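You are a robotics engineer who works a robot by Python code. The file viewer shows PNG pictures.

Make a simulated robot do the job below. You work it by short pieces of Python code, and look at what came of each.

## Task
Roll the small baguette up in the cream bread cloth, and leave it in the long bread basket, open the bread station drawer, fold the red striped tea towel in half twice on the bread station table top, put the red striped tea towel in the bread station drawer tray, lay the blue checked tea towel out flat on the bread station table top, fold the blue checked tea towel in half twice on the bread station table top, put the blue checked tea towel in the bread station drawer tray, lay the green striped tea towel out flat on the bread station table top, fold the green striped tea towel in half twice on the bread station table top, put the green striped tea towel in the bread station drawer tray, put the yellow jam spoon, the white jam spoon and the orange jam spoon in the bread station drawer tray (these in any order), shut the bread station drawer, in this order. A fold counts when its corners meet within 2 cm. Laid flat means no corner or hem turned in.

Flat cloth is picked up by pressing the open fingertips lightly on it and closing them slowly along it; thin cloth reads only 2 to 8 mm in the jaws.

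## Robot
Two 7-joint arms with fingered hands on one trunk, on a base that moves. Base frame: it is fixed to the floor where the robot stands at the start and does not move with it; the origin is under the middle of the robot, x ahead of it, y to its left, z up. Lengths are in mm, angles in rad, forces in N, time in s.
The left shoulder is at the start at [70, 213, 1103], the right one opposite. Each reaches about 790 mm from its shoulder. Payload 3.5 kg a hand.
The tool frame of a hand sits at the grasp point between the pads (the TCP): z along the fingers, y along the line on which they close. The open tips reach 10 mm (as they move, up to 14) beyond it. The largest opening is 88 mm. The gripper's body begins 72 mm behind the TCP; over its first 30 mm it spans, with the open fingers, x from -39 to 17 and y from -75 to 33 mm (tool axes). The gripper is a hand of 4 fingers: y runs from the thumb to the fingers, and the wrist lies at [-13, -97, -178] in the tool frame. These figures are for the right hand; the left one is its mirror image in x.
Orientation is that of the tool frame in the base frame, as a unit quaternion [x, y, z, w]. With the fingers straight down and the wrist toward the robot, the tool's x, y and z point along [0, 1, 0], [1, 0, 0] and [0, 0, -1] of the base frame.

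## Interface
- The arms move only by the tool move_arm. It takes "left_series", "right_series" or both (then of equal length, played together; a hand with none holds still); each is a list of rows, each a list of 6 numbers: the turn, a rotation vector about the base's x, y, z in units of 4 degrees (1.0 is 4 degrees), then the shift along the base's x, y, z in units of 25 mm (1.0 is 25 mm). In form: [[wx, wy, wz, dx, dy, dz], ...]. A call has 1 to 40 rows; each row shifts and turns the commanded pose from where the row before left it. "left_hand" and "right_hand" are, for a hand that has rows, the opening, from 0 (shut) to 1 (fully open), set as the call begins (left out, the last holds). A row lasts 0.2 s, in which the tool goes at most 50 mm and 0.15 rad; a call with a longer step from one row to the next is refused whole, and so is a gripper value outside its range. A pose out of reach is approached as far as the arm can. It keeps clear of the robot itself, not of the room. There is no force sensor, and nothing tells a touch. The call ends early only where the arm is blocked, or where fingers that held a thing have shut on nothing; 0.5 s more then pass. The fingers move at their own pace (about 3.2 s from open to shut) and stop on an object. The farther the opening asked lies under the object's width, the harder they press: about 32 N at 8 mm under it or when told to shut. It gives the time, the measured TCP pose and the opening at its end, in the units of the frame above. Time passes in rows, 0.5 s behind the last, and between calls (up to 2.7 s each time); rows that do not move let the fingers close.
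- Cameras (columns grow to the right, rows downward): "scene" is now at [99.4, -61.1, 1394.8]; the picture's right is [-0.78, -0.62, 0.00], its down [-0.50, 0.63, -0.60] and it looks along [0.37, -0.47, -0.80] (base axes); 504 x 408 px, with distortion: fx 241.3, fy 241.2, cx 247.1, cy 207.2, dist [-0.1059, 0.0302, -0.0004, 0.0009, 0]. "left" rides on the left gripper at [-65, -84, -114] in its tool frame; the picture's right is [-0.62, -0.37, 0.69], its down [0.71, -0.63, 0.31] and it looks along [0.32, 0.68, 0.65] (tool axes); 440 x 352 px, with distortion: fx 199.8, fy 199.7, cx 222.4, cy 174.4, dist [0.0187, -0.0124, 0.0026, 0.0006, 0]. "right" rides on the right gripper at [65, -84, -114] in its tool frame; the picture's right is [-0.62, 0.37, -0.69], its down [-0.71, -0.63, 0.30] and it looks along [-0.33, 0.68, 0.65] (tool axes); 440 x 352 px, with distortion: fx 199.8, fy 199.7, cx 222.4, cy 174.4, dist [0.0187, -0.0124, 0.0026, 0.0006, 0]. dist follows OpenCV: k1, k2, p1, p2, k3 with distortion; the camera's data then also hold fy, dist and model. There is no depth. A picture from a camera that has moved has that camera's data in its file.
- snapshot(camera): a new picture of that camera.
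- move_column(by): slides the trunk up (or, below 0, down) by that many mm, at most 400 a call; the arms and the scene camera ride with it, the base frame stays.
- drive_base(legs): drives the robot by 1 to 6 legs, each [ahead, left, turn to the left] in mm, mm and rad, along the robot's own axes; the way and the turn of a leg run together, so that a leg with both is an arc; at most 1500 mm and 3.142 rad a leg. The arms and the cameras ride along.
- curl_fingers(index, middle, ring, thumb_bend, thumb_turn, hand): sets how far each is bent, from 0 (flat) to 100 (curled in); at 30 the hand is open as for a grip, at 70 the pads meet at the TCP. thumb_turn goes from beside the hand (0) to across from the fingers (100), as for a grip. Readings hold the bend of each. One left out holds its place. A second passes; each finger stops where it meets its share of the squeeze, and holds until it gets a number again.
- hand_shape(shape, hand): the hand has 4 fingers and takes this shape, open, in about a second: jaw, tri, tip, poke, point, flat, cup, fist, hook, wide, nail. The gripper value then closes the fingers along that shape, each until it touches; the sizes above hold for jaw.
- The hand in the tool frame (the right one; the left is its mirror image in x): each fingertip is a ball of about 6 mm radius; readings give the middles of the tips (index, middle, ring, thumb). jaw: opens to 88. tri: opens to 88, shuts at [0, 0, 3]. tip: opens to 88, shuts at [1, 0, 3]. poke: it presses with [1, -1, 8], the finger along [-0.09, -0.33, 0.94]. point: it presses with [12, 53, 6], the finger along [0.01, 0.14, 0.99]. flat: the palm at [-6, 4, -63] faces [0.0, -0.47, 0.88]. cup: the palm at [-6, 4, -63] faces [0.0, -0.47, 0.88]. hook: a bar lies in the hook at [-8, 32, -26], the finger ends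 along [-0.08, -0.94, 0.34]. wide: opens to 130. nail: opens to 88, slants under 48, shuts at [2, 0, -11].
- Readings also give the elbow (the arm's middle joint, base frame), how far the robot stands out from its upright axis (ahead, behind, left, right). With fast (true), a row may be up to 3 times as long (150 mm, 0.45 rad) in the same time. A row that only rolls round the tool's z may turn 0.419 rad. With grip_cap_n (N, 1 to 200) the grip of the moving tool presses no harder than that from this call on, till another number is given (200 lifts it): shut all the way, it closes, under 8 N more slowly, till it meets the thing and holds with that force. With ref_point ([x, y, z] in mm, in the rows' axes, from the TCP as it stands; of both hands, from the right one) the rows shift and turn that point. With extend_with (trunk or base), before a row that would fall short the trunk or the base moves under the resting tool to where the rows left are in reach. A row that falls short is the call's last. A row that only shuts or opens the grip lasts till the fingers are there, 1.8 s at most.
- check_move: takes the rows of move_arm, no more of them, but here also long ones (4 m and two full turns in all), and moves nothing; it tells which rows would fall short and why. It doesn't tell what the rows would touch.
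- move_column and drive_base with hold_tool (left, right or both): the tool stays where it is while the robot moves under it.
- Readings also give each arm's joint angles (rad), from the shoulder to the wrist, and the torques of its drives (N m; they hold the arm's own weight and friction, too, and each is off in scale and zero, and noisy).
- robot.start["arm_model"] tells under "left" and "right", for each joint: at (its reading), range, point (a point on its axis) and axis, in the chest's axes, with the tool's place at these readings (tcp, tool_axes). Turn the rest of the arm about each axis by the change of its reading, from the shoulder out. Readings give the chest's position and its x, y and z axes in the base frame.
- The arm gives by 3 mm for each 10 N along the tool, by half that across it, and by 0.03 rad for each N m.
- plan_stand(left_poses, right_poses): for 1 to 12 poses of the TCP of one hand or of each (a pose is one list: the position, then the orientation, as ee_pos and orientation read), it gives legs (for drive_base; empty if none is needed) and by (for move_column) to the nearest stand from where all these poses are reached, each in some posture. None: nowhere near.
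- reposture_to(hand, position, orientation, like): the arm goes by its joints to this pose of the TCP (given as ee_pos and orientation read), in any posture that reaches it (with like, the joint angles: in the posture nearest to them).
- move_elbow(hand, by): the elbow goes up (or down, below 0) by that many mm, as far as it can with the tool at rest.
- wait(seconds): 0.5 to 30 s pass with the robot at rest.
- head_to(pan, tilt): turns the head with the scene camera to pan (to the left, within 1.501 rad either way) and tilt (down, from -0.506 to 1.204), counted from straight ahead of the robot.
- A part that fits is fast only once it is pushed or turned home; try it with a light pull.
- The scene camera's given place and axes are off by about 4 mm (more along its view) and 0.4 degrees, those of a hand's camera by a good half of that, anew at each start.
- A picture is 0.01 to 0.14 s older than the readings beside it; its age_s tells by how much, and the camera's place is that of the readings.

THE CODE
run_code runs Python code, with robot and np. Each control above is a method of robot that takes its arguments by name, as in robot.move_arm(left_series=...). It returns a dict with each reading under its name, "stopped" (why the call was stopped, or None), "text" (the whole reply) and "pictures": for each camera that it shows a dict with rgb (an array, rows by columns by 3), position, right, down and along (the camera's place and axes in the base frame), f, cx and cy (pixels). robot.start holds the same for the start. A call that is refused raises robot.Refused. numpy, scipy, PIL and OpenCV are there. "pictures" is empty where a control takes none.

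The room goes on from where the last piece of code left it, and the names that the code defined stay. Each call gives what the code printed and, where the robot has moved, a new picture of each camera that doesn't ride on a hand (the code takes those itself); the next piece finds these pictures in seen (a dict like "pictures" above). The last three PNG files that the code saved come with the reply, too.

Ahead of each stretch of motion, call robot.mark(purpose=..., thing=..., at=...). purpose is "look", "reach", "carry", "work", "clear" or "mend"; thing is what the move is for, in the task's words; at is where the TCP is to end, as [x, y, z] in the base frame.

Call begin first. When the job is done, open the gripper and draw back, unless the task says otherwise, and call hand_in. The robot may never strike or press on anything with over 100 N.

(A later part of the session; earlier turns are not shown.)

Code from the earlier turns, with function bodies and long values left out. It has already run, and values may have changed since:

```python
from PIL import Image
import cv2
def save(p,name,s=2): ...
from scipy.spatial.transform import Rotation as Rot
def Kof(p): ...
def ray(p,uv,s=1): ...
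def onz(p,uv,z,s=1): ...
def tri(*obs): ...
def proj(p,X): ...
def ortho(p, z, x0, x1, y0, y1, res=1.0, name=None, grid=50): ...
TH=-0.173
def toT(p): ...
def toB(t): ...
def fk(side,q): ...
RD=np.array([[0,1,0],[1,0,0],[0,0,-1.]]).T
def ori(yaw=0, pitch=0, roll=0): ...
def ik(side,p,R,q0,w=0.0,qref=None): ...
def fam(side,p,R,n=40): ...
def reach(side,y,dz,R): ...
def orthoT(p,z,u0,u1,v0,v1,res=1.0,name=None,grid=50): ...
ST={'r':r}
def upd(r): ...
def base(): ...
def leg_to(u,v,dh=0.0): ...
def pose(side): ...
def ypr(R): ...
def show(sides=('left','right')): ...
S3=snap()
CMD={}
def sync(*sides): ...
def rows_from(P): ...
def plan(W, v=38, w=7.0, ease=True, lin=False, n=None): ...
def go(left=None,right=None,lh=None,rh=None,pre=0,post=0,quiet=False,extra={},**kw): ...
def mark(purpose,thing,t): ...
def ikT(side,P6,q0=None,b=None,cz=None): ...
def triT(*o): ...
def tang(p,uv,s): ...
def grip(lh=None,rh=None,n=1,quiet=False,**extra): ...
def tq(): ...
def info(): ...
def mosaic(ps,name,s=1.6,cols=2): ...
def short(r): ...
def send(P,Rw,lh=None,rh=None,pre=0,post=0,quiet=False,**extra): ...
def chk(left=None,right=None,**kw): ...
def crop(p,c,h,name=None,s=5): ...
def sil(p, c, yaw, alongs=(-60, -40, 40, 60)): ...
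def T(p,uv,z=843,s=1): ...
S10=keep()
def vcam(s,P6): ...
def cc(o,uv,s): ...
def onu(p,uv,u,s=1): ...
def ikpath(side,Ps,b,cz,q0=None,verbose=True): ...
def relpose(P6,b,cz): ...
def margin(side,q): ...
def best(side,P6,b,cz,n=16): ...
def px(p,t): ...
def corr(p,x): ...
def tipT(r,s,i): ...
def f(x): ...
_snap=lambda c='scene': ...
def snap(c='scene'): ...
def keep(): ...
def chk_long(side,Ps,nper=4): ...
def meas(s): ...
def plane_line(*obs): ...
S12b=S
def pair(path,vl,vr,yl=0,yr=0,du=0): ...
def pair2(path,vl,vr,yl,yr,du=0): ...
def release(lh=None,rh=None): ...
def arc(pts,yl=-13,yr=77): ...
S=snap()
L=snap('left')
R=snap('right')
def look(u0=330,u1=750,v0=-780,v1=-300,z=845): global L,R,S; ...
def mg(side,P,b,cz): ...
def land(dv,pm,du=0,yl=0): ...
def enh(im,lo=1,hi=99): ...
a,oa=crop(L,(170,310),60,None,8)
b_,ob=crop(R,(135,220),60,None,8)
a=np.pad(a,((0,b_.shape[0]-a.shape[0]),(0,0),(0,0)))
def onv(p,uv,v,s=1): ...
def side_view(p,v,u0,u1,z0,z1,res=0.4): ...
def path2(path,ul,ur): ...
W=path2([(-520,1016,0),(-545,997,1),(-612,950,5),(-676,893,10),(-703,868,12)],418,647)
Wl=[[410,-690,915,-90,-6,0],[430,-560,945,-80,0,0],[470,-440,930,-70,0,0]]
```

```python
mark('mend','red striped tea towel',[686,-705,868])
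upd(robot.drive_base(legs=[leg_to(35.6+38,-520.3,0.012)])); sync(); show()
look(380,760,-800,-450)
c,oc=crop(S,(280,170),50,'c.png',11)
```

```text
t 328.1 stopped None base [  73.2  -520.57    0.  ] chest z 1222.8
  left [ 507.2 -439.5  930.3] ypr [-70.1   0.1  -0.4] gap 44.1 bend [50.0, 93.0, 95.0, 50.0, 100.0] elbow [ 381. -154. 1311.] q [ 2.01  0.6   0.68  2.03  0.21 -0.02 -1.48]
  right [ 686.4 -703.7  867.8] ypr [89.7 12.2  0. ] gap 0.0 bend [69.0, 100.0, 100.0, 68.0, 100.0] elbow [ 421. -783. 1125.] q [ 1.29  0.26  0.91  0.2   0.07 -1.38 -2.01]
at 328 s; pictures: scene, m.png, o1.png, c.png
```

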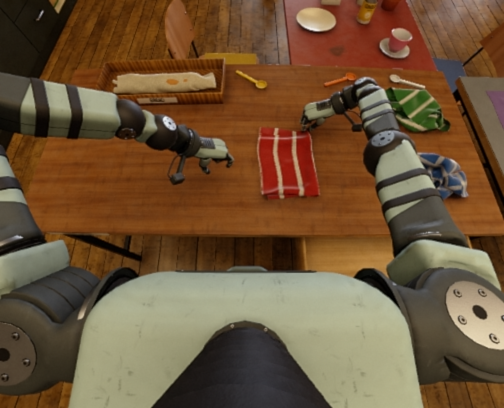

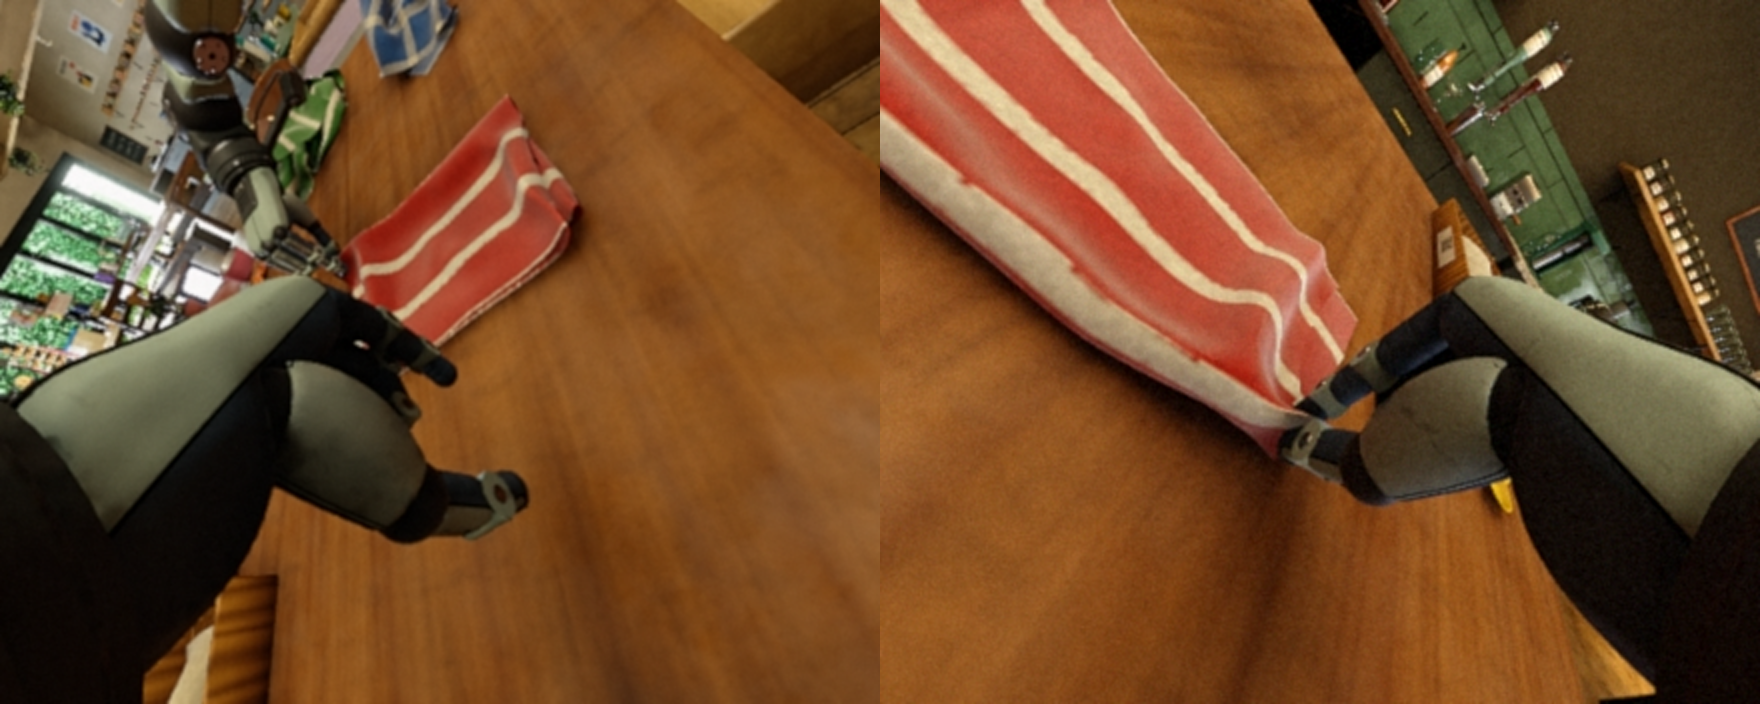

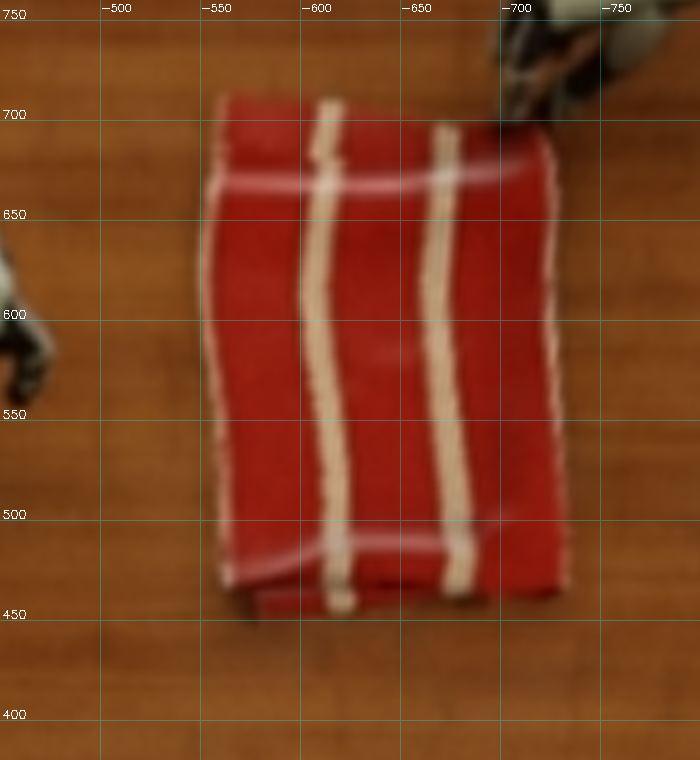

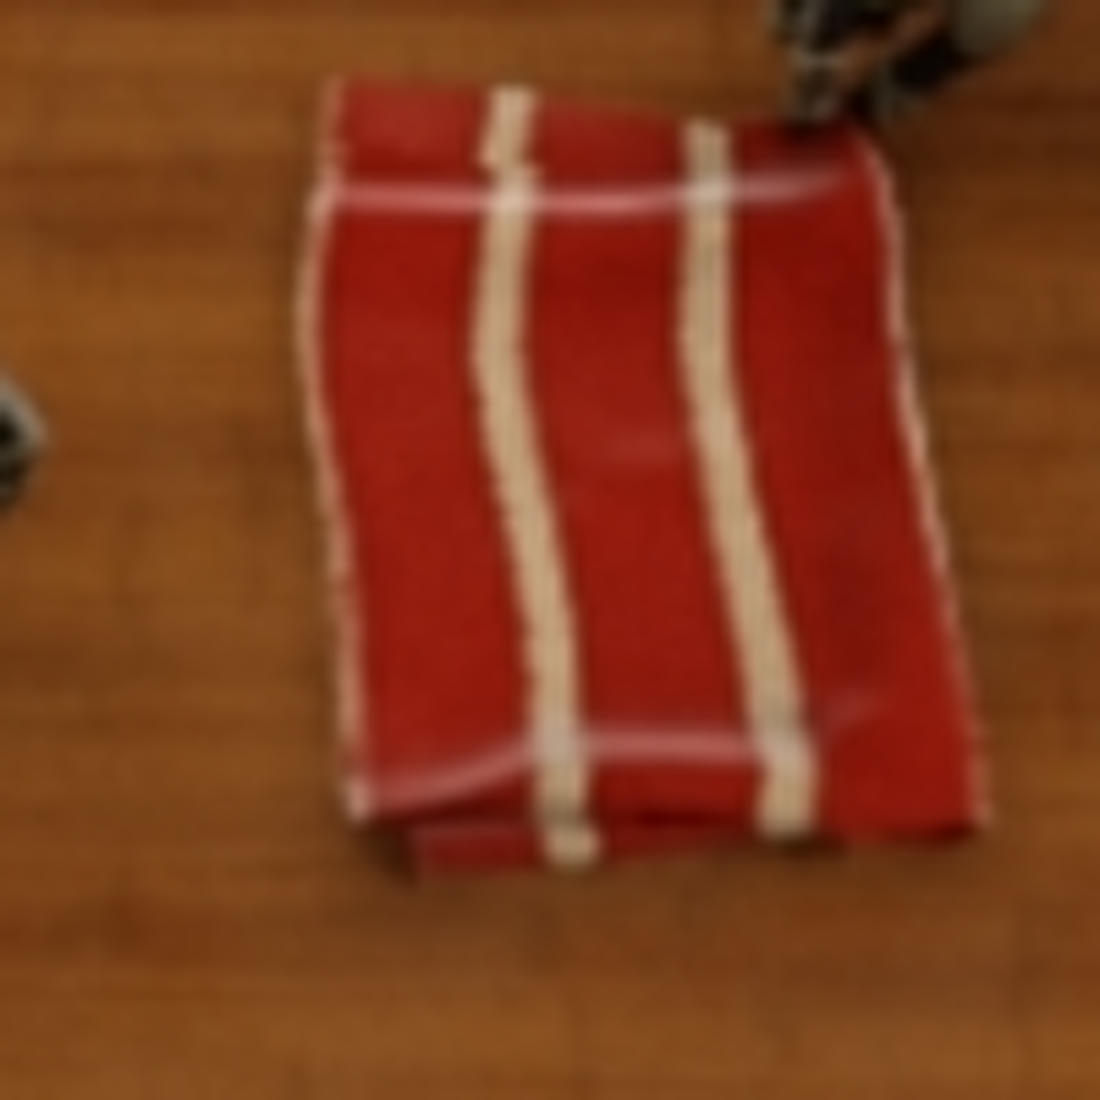

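```python
Wl=[[600,-490,915,-80,8,0],[668,-522,880,-85,15,0]]
if chk(left=Wl):
    mark('mend','red striped tea towel',Wl[-1])
    go(left=Wl,lh=0.35)
    look(380,760,-800,-450)
    a,oa=crop(L,(265,175),85,'a.png',7); print(oa)
```

```text
6 rows: every row is in reach
t 330.0 stopped None base [  73.1  -520.59    0.  ] chest z 1222.8
  left [ 667.  -523.2  880.1] ypr [-85.   15.1   0.1] gap 30.2 bend [55.0, 93.0, 95.0, 56.0, 100.0] elbow [ 433. -271. 1179.] q [ 1.48  0.18  0.83  0.85 -0.12 -0.74 -1.62]
   err left [-1.  -1.2  0.1  0.   0.1  0.1]
(180, 90)
at 330 s; pictures: scene, m.png, o1.png, a.png
```

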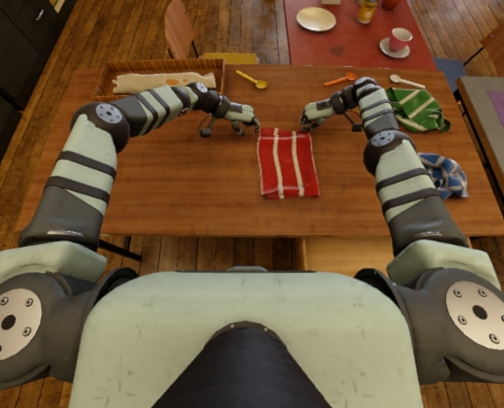

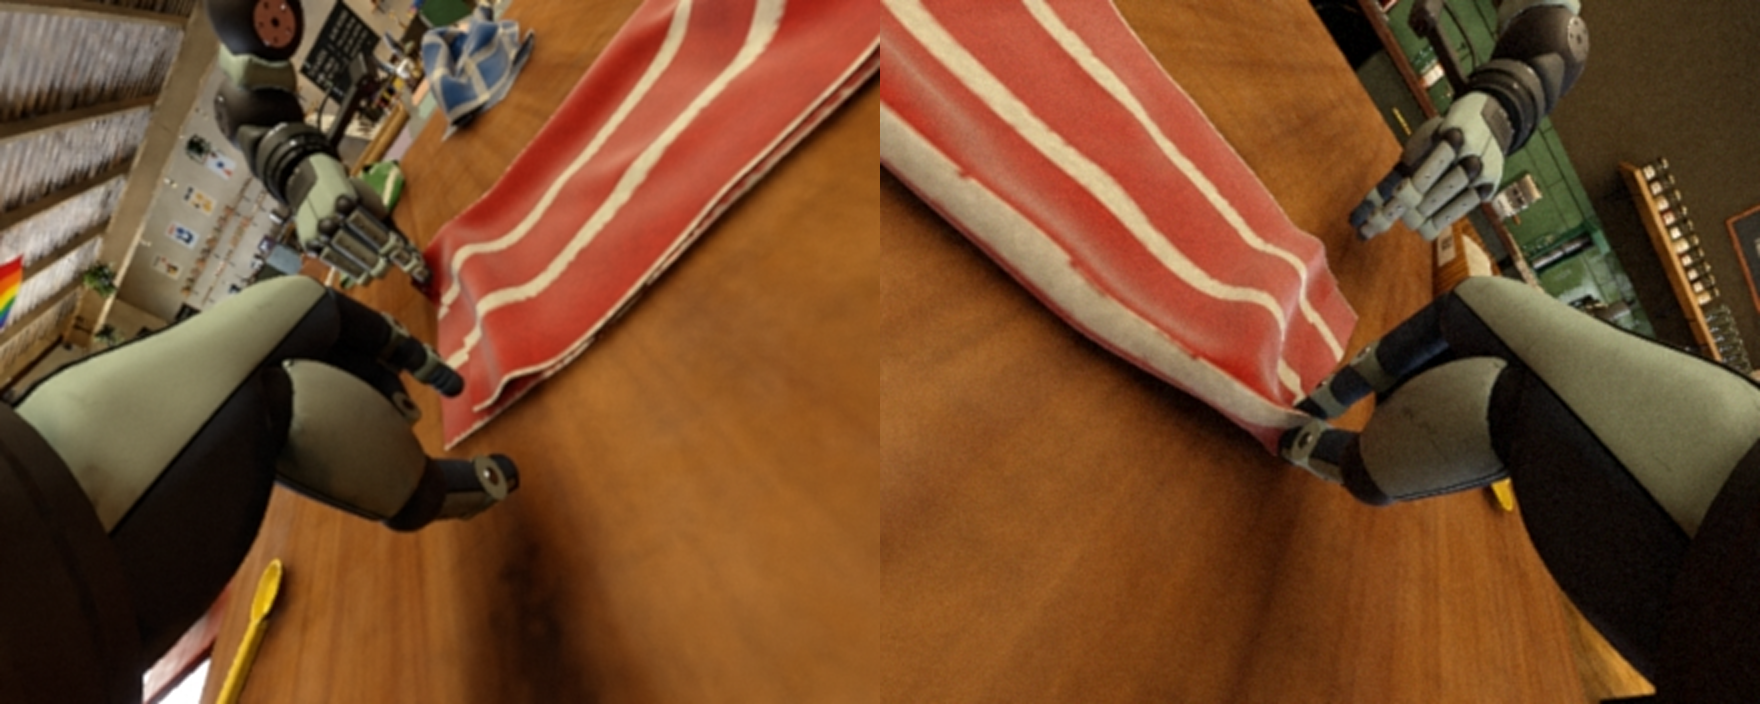

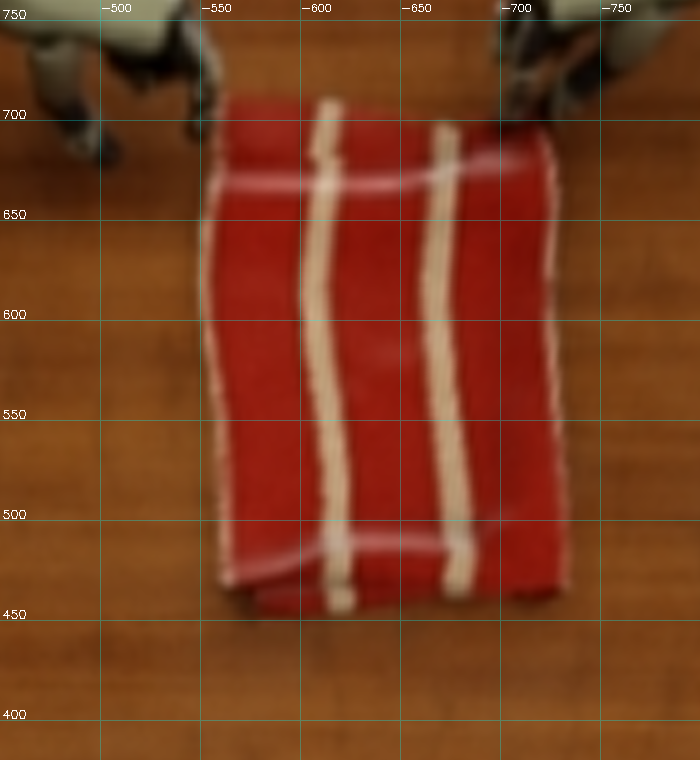

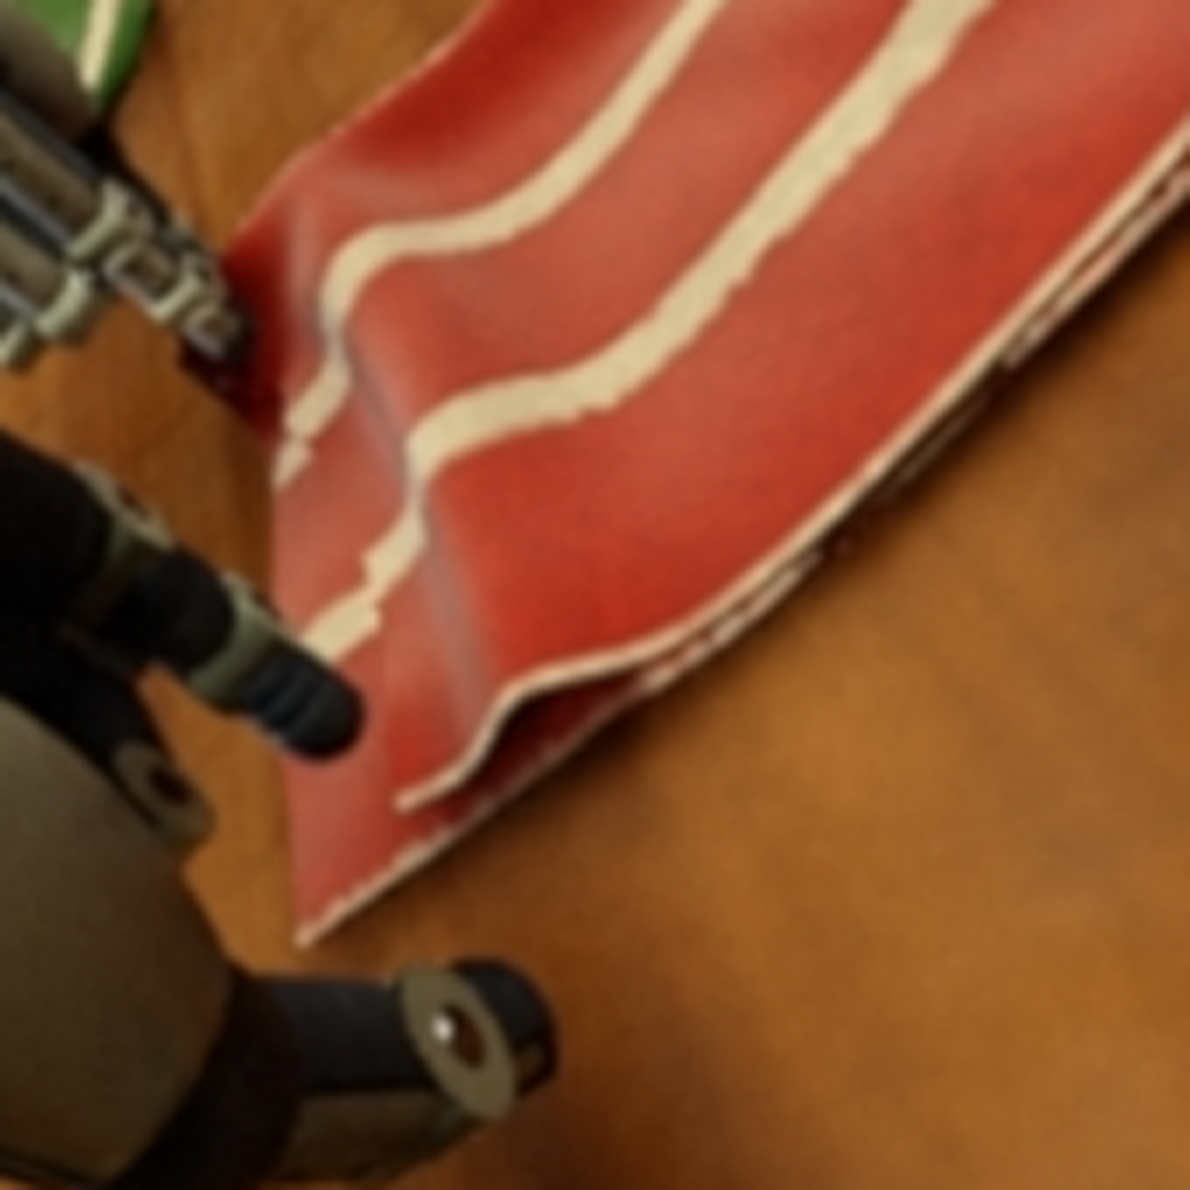

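```python
b_,ob=crop(R,(222,140),35,'b.png',14); print(ob)
print('BL',triT((L,cc(oa,(303,942),7),1),(R,(478,320),2)))
print('TL',triT((L,cc(oa,(400,803),7),1),(R,(457,290),2)))
print('apex',triT((L,cc(oa,(510,697),7),1),(R,(442,243),2)))
print('s1 apex',triT((L,cc(oa,(425,440),7),1),(R,(420,262),2)))
print('low edge pt',T(L,cc(oa,(835,548),7),843))
```

```text
(187, 105)
BL (array([ 714.7, -560.8,  845.1]), [0.8, 0.8])
TL (array([ 686.3, -564.8,  849. ]), [0.7, 0.7])
apex (array([ 656.6, -554.6,  857.7]), [0.1, 0.1])
s1 apex (array([ 650.8, -609. ,  863.1]), [0.7, 0.7])
low edge pt [ 614.9 -551.7  843. ]
at 330 s; pictures: b.png
```

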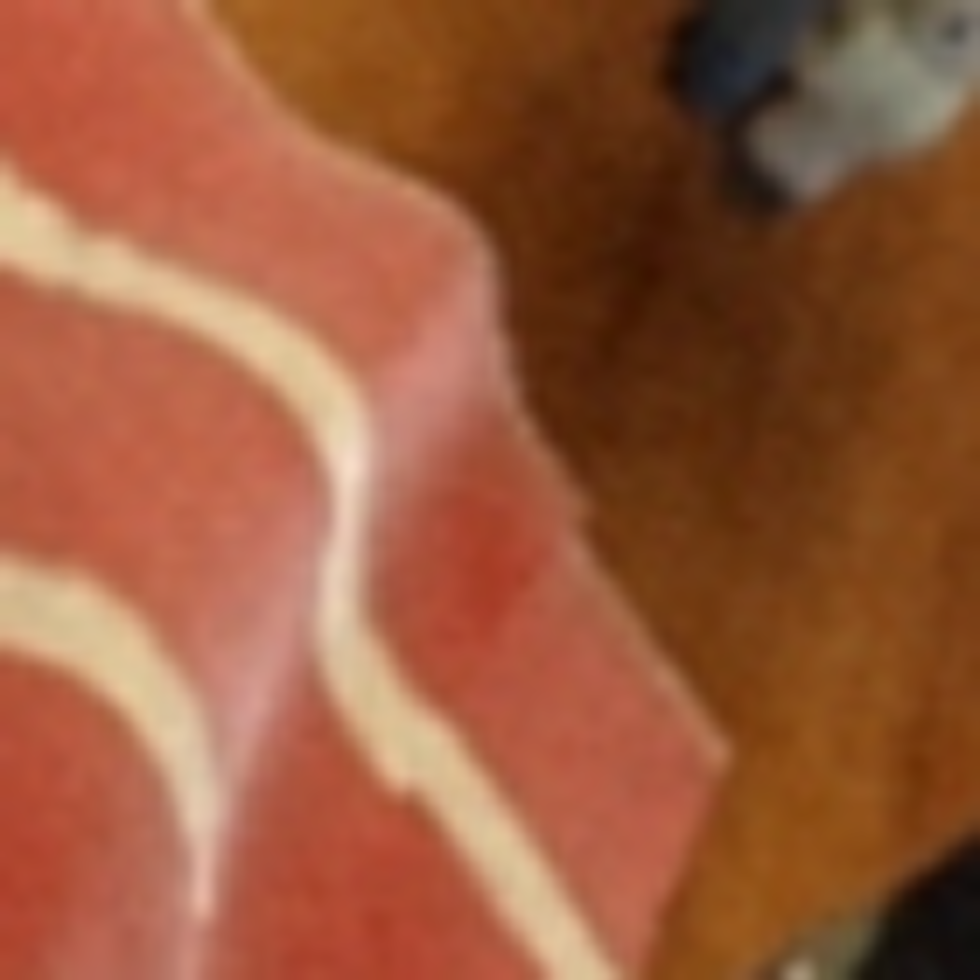

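```python
pics={k:v for k,v in globals().items() if isinstance(v,dict) and 'rgb' in v}
print({k:(v['rgb'].shape,toT(np.array(v['position'])).round()) for k,v in pics.items()})
import os; print(sorted(os.listdir('.')))
```

```text
{'p': ((352, 440, 3), array([ 178., -459., 1152.])), 'S0': ((408, 504, 3), array([ 108.,  -43., 1395.])), 'L0': ((352, 440, 3), array([ 485.,   -7., 1219.])), 'R0': ((352, 440, 3), array([ 178., -459., 1152.])), 'S1': ((408, 504, 3), array([  72.,  -73., 1405.])), 'R': ((352, 440, 3), array([ 621., -810.,  961.])), 'S2': ((408, 504, 3), array([ 108.,   16., 1377.])), 'S3': ((408, 504, 3), array([ 221., -293., 1477.])), 'L3': ((352, 440, 3), array([ 588., -384., 1317.])), 'R3': ((352, 440, 3), array([ 206., -773., 1252.])), 'S4': ((408, 504, 3), array([ 221., -293., 1545.])), 'L4': ((352, 440, 3), array([ 607.,   32., 1066.])), 'R4': ((352, 440, 3), array([ 395., -493., 1074.])), 'S5': ((408, 504, 3), array([ 223., -291., 1545.])), 'L5': ((352, 440, 3), array([ 464., -373., 1000.])), 'R5': ((352, 440, 3), array([ 395., -495., 1074.])), 'S6': ((408, 504, 3), array([ 222., -291., 1546.])), 'L6': ((352, 440, 3), array([ 330., -199.,  990.])), 'R6': ((352, 440, 3), array([ 328., -410.,  990.])), 'L7': ((352, 440, 3), array([ 538., -452.,  968.])), 'R7': ((352, 440, 3), array([ 560., -748.,  965.])), 'L8': ((352, 440, 3), array([ 526., -451., 1009.])), 'R8': ((352, 440, 3), array([ 546., -748., 1007.])), 'S8': ((408, 504, 3), array([ 221., -291., 1544.])), 'S9': ((408, 504, 3), array([ 276., -290., 1430.])), 'L9': ((352, 440, 3), array([ 625., -180., 1133.])), 'R9': ((352, 440, 3), array([ 485., -607., 1053.])), 'S': ((408, 504, 3), array([ 181., -522., 1494.])), 'L': ((352, 440, 3), array([ 592., -419.,  969.])), 'S10': ((408, 504, 3), array([ 278.,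 -290., 1499.])), 'L10': ((352, 440, 3), array([682., -69., 986.])), 'R10': ((352, 440, 3), array([ 678., -501.,  985.])), 'S11': ((408, 504, 3), array([  18., -548., 1430.])), 'R11': ((352, 440, 3), array([ 227., -864., 1053.])), 'R12': ((352, 440, 3), array([  186., -1027.,   870.])), 'R13': ((352, 440, 3), array([  252., -1024.,   848.])), 'R14': ((352, 440, 3), array([  224., -1024.,   848.])), 'S12': ((408, 504, 3), array([  15., -551., 1426.])), 'S12b': ((408, 504, 3), array([  10., -549., 1533.])), 'Ra': ((352, 440, 3), array([ 459., -748.,  995.])), 'La': ((352, 440, 3), array([ 368., -391.,  996.])), 'Sa': ((408, 504, 3), array([ 210., -523., 1453.]))}
['.link', '.mark', '.new', '.shown', 'a.png', 'b.png', 'c.png', 'c2.png', 'left.png', 'm.png', 'now.json', 'o1.png', 'o2.png', 'o3.png', 'pics', 'printed.txt', 'right.png', 's.png']
at 330 s; pictures: none, as the robot has not moved
```

```python
ims=[orthoT(p,843,330,950,-950,-350,1.0) for p in (S3,S10,S12b)]
Image.fromarray(np.hstack(ims)).save('a.png')
```

```text
at 330 s; pictures: a.png
```

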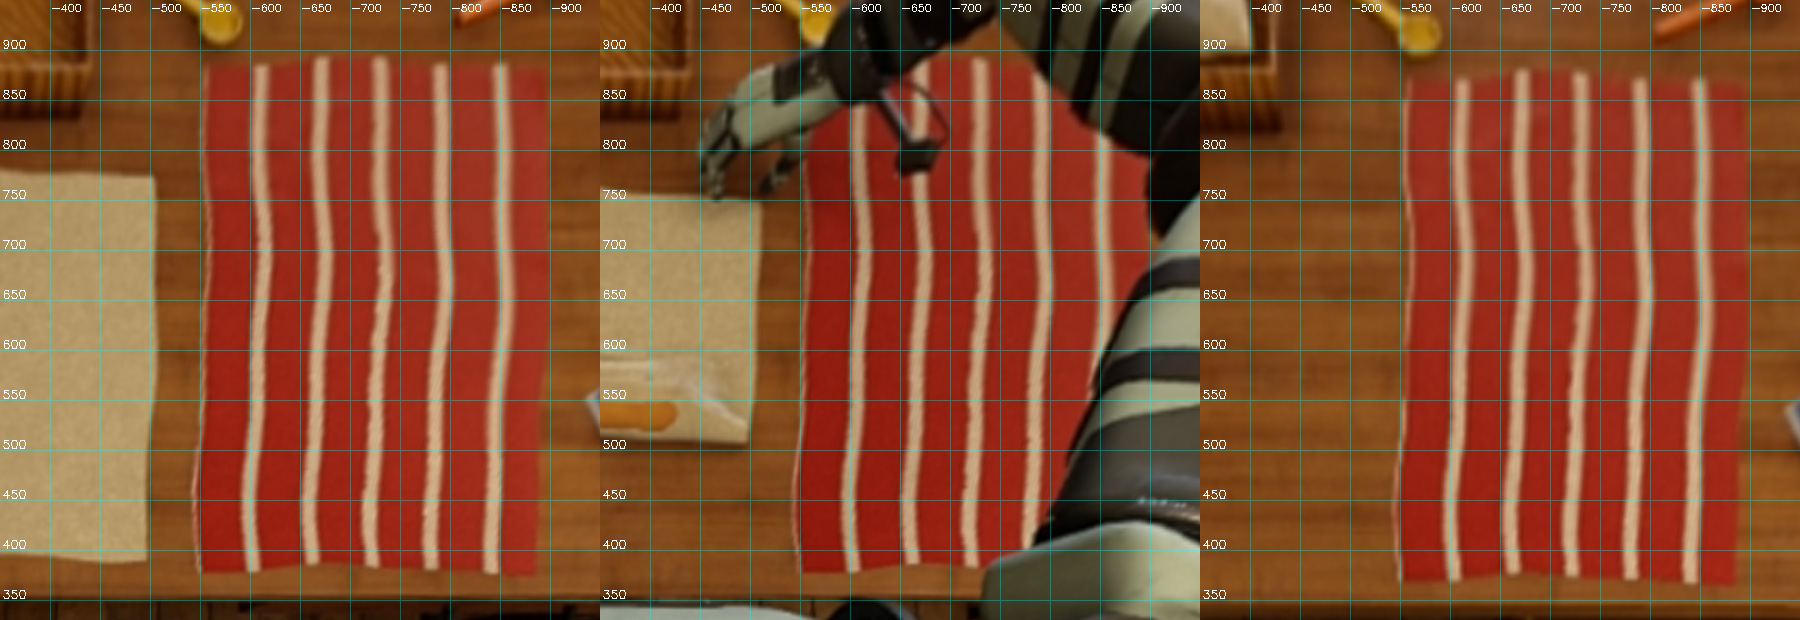

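```python
print({k:v for k,v in robot.start['arm_model']['left'].items() if k!='joints'} if isinstance(robot.start['arm_model']['left'],dict) else '')
b=np.array([73,-520,0.])
for cz in (1150,1222):
  for side,yaw,u,rolls in (('left',-90,400,(0,-12,12)),('right',90,690,(0,-12,12))):
    for r in rolls:
      print(cz,side,u,r,[mg(side,[u+du,-520+y,z,yaw,0,r],b,cz) for du,y,z in ((0,0,850),(15,50,1120),(15,-80,980),(15,-215,868))])
```

```text
{'at': [2.45376, -0.08412, 1.03673, 1.23918, 1.11404, -0.39392, -0.2145], 'range': [[-1.15192, 2.96706], [-0.40143, 2.56563], [-2.56563, 2.56563], [0.03491, 2.51327], [-1.46608, 1.46608], [-2.00713, 2.00713], [-3.00197, 3.00197]], 'point': [[67.7, 147.5, 0.0], [67.7, 215.0, -0.1], [123.6, 207.7, 68.2], [264.0, 165.8, 216.6], [396.5, -14.2, 218.0], [458.5, -8.0, 181.3], [491.9, -8.0, 137.6]], 'axis': [[0.0, -1.0, 0.0019], [-0.7739, 0.0012, 0.6333], [-0.6311, 0.0825, -0.7713], [0.6932, 0.5063, -0.513], [0.4833, 0.2015, 0.852], [0.1742, -0.9758, 0.132], [-0.6068, -0.0008, 0.7949]], 'slides': [False, False, False, False, False, False, False], 'tcp': [556.6, -20.7, 4.1], 'tool_axes': [[-0.0051, 1.0, -0.0029], [1.0, 0.0051, 0.0062], [0.0062, -0.0028, -1.0]]}
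1150 left 400 0 [0.34, 0.25, 0.45, 0.28]
1150 left 400 -12 [0.48, 0.41, 0.58, 0.27]
1150 left 400 12 [0.2, 0.24, 0.32, 0.27]
1150 right 690 0 [0.36, -1, 0.54, 0.29]
1150 right 690 -12 [0.54, 0.26, 0.64, 0.86]
1150 right 690 12 [-1, -1, -1, -1]
1222 left 400 0 [0.46, 0.25, 0.45, 0.28]
1222 left 400 -12 [0.58, 0.39, 0.6, 0.23]
1222 left 400 12 [0.35, 0.12, 0.35, 0.3]
1222 right 690 0 [-1, -1, 0.53, -1]
1222 right 690 -12 [0.46, 0.35, 0.71, 0.32]
1222 right 690 12 [-1, -1, -1, -1]
at 330 s; pictures: none, as the robot has not moved
```

```python
def tcp_for(side,k,p,ypr):
    t=np.array(ST['r'][side+'_fingertips'][k]); return list(np.array(p,float)-ori(*ypr)@t)+list(ypr)
ypr=(-92,40,0)
A=tcp_for('left',3,[658,-538,854.5],ypr); B=tcp_for('left',3,[658,-557,853.7],ypr)
print(np.round(A,1),np.round(B,1))
if chk(left=[A,B],v=12):
    mark('mend','red striped tea towel',B)
    go(left=[A],v=15,quiet=True); go(left=[B],v=6)
    look(380,760,-800,-450)
    a,oa=crop(L,(250,215),60,None,8); b_,ob=crop(R,(222,130),40,None,12)
    Image.fromarray(np.hstack([a,b_])).save('a.png')
```

```text
[ 657.3 -553.   870.5  -92.    40.     0. ] [ 657.3 -572.   869.7  -92.    40.     0. ]
8 rows: left hand would fall short: row 4, 5, 8 (row 4: the arm is stretched; short by 3.0 mm and 0.035 rad; the last pose is in reach with the trunk moved by -50.0 mm; with extend_with the robot looks for a place from which the rows are in reach)
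at 330 s; pictures: scene
```

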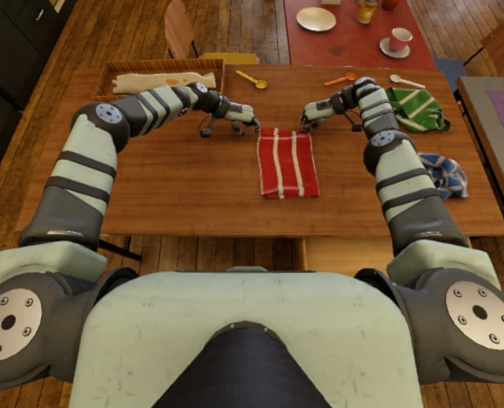

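```python
ypr=(-86,38,7)
A=tcp_for('left',3,[658,-538,854.5],ypr); B=tcp_for('left',3,[658,-557,853.7],ypr)
print(np.round(A,1),np.round(B,1))
if chk(left=[A,B],v=12):
    mark('mend','red striped tea towel',B)
    go(left=[A],v=15,quiet=True); go(left=[B],v=6)
    look(380,760,-800,-450)
    a,oa=crop(L,(250,215),60,None,8); b_,ob=crop(R,(222,130),40,None,12)
    Image.fromarray(np.hstack([a,b_])).save('a.png')
```

```text
[ 658.6 -553.6  869.9  -86.    38.     7. ] [ 658.6 -572.6  869.1  -86.    38.     7. ]
8 rows: every row is in reach
t 333.4 stopped None base [  73.1  -520.59    0.  ] chest z 1222.8
Traceback (most recent call last):
  File "code128", line 6, in <module>
    go(left=[A],v=15,quiet=True); go(left=[B],v=6)
                                  ~~^^^^^^^^^^^^^^
  File "code11", line 61, in go
    return send(P,Rw,lh,rh,pre,post,quiet,**extra)
  File "code26", line 18, in send
    show(tuple(P.keys()))
    ~~~~^^^^^^^^^^^^^^^^^
  File "code10", line 25, in show
    p,R=pose(s); print(' ',s,p.round(1),'ypr',ypr(R).round(1),'gap',r[s+'_finger_gap'],'bend',r[s+'_bend'],'elbow',toT(r[s+'_elbow']).round(),'q',np.round(r[s+'_joint angles'],2))
                                              ~~~^^^
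TypeError: 'tuple' object is not callable
at 334 s; pictures: scene
```

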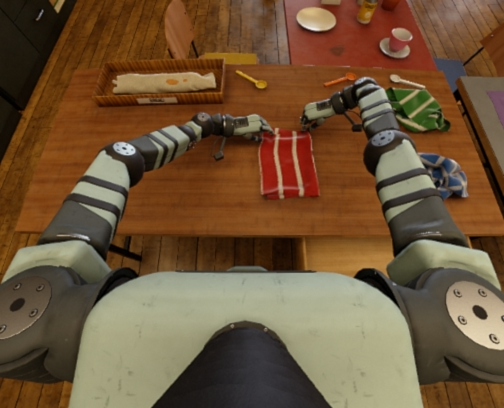

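```python
def ypr(Rm):
    e=Rot.from_matrix(Rm@RD.T).as_euler('ZYX',degrees=True); return np.array([e[0],-e[1],e[2]])
print(ypr(ori(-86,38,7)))
show(); print(CMD)
look(380,760,-800,-450)
a,oa=crop(L,(250,215),60,None,8); b_,ob=crop(R,(222,130),40,None,12)
Image.fromarray(np.hstack([a,b_])).save('a.png')
```

```text
[-86.  38.   7.]
t 333.4 stopped None base [  73.1  -520.59    0.  ] chest z 1222.8
  left [ 658.  -573.7  869.3] ypr [-86.   38.1   7.1] gap 30.2 bend [55.0, 93.0, 95.0, 56.0, 100.0] elbow [ 410. -272. 1100.] q [ 1.19  0.2   1.07  0.74 -0.44 -0.72 -1.72]
  right [ 685.8 -704.3  868.1] ypr [89.8 12.1 -0.1] gap 0.0 bend [69.0, 100.0, 100.0, 68.0, 100.0] elbow [ 421. -783. 1126.] q [ 1.29  0.26  0.91  0.2   0.09 -1.38 -2.03]
{'left': array([ 658.57, -572.6 ,  869.14,  -86.  ,   38.  ,    7.  ]), 'right': array([ 686.37, -703.65,  867.8 ,   89.75,   12.22,    0.05])}
at 334 s; pictures: m.png, o1.png, a.png
```

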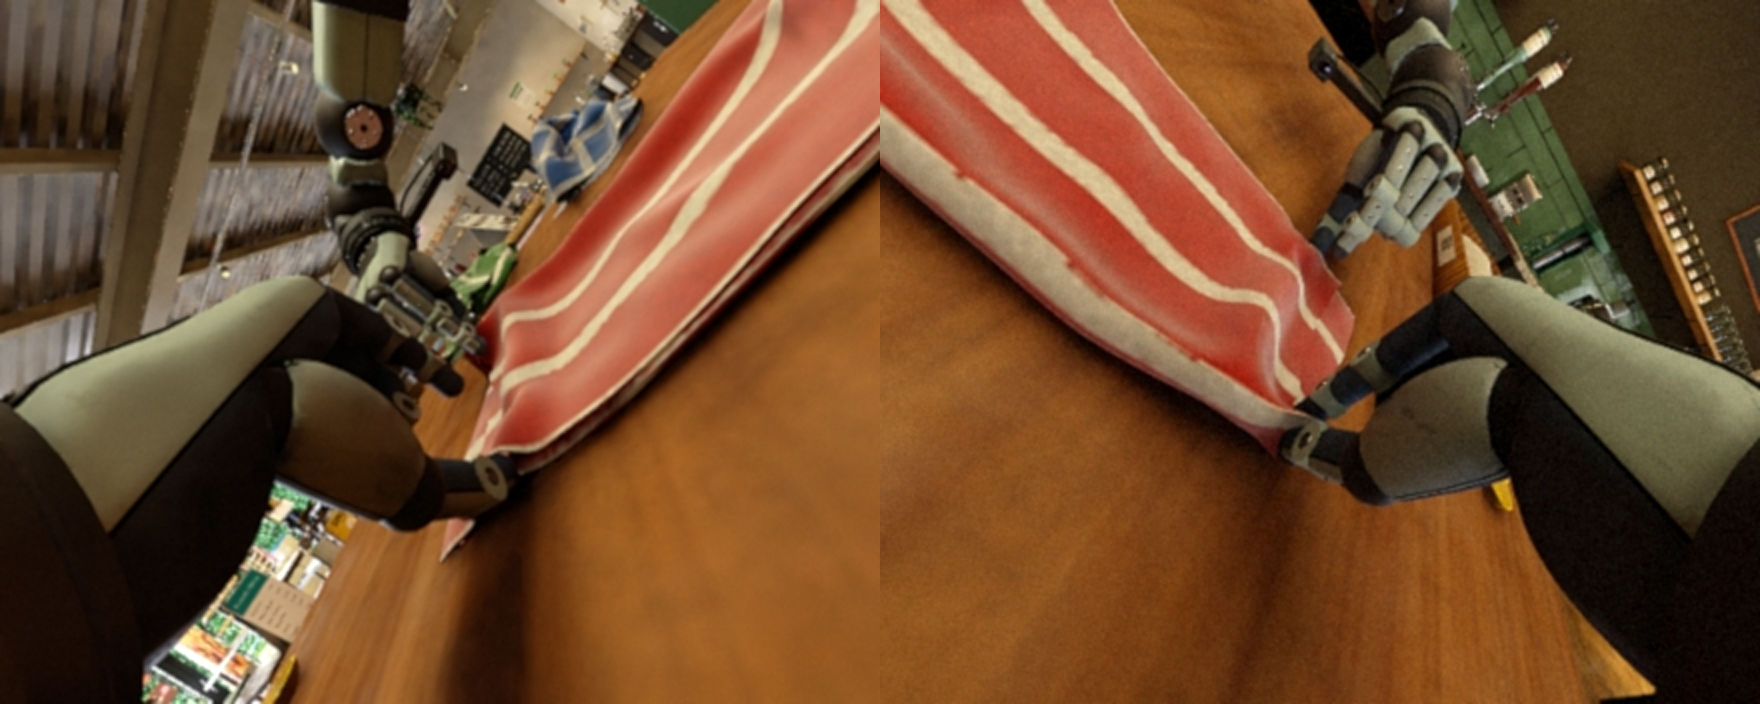

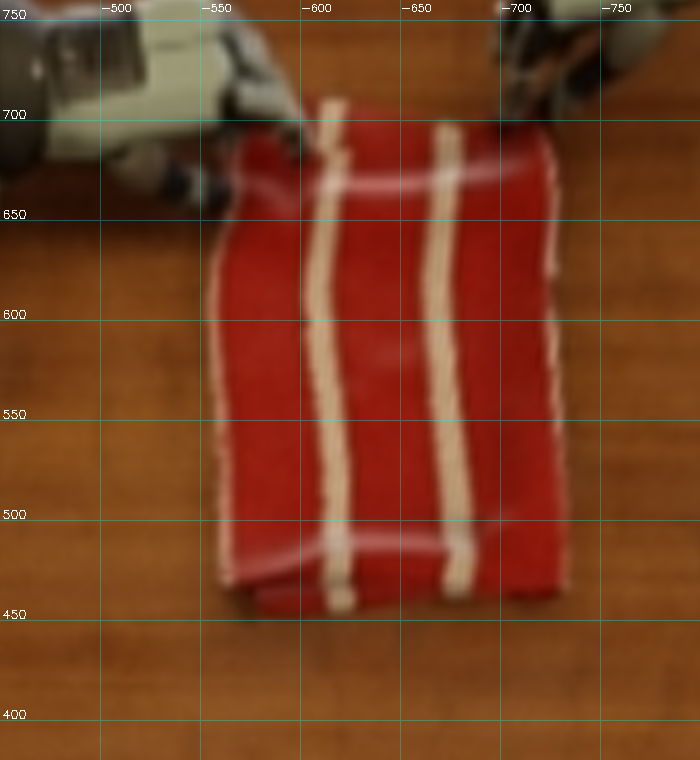

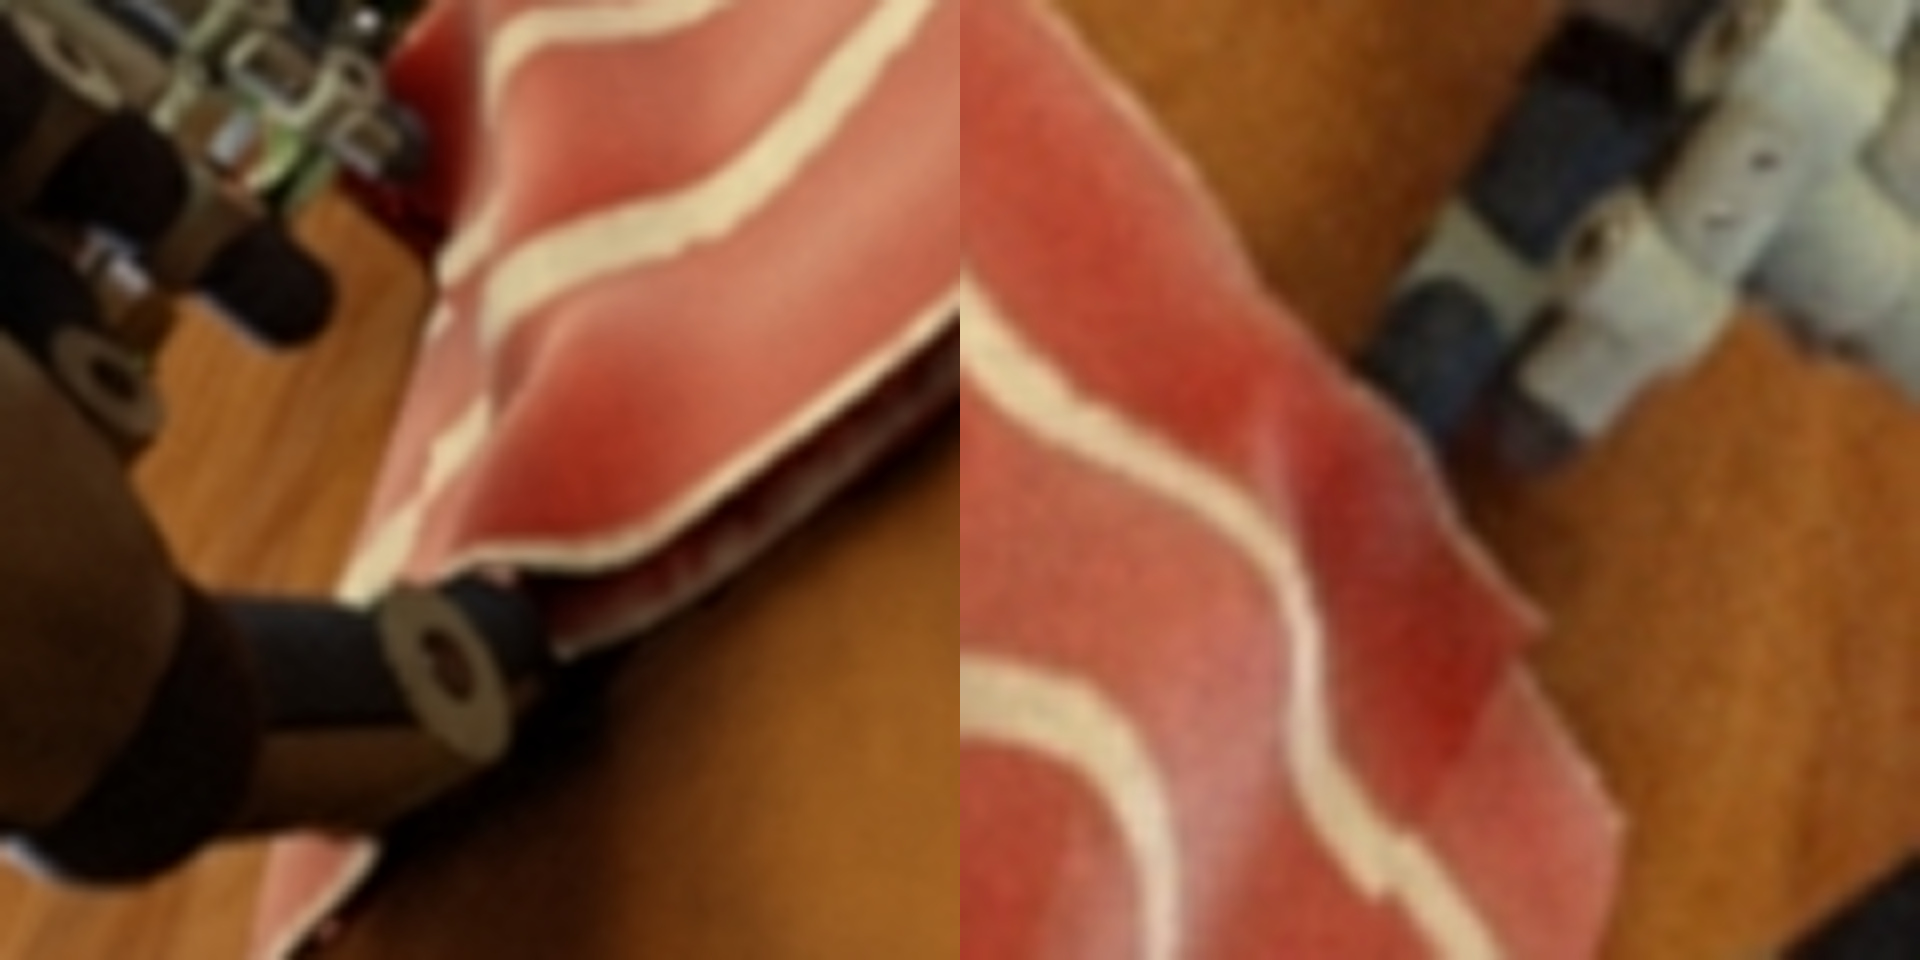

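```python
P_=CMD['left']+np.array([4,-3,-5,0,0,0])
go(left=[P_],lh=0,n=5,pre=1,post=3,ease=False,extra=dict(grip_cap_n=22))
print(ST['r']['left_fingertips'])
look(380,760,-800,-450)
a,oa=crop(L,(250,215),60,None,8); b_,ob=crop(R,(222,130),40,None,12)
Image.fromarray(np.hstack([a,b_])).save('a.png')
```

```text
t 337.8 stopped None base [  73.1  -520.59    0.  ] chest z 1222.8
  left [ 662.1 -576.1  864.3] ypr [-85.8  38.2   7.1] gap 0.0 bend [70.0, 100.0, 100.0, 70.0, 100.0] elbow [ 408. -284. 1092.] q [ 1.16  0.16  1.09  0.65 -0.44 -0.77 -1.73]
   err left [-0.5 -0.5  0.2  0.2  0.2  0.1]
[[-1.7, 1.9, 2.7], [6.3, -1.9, -49.4], [20.5, -3.8, -55.0], [-0.4, -6.5, 2.8]]
at 340 s; pictures: scene, m.png, o1.png, a.png
```

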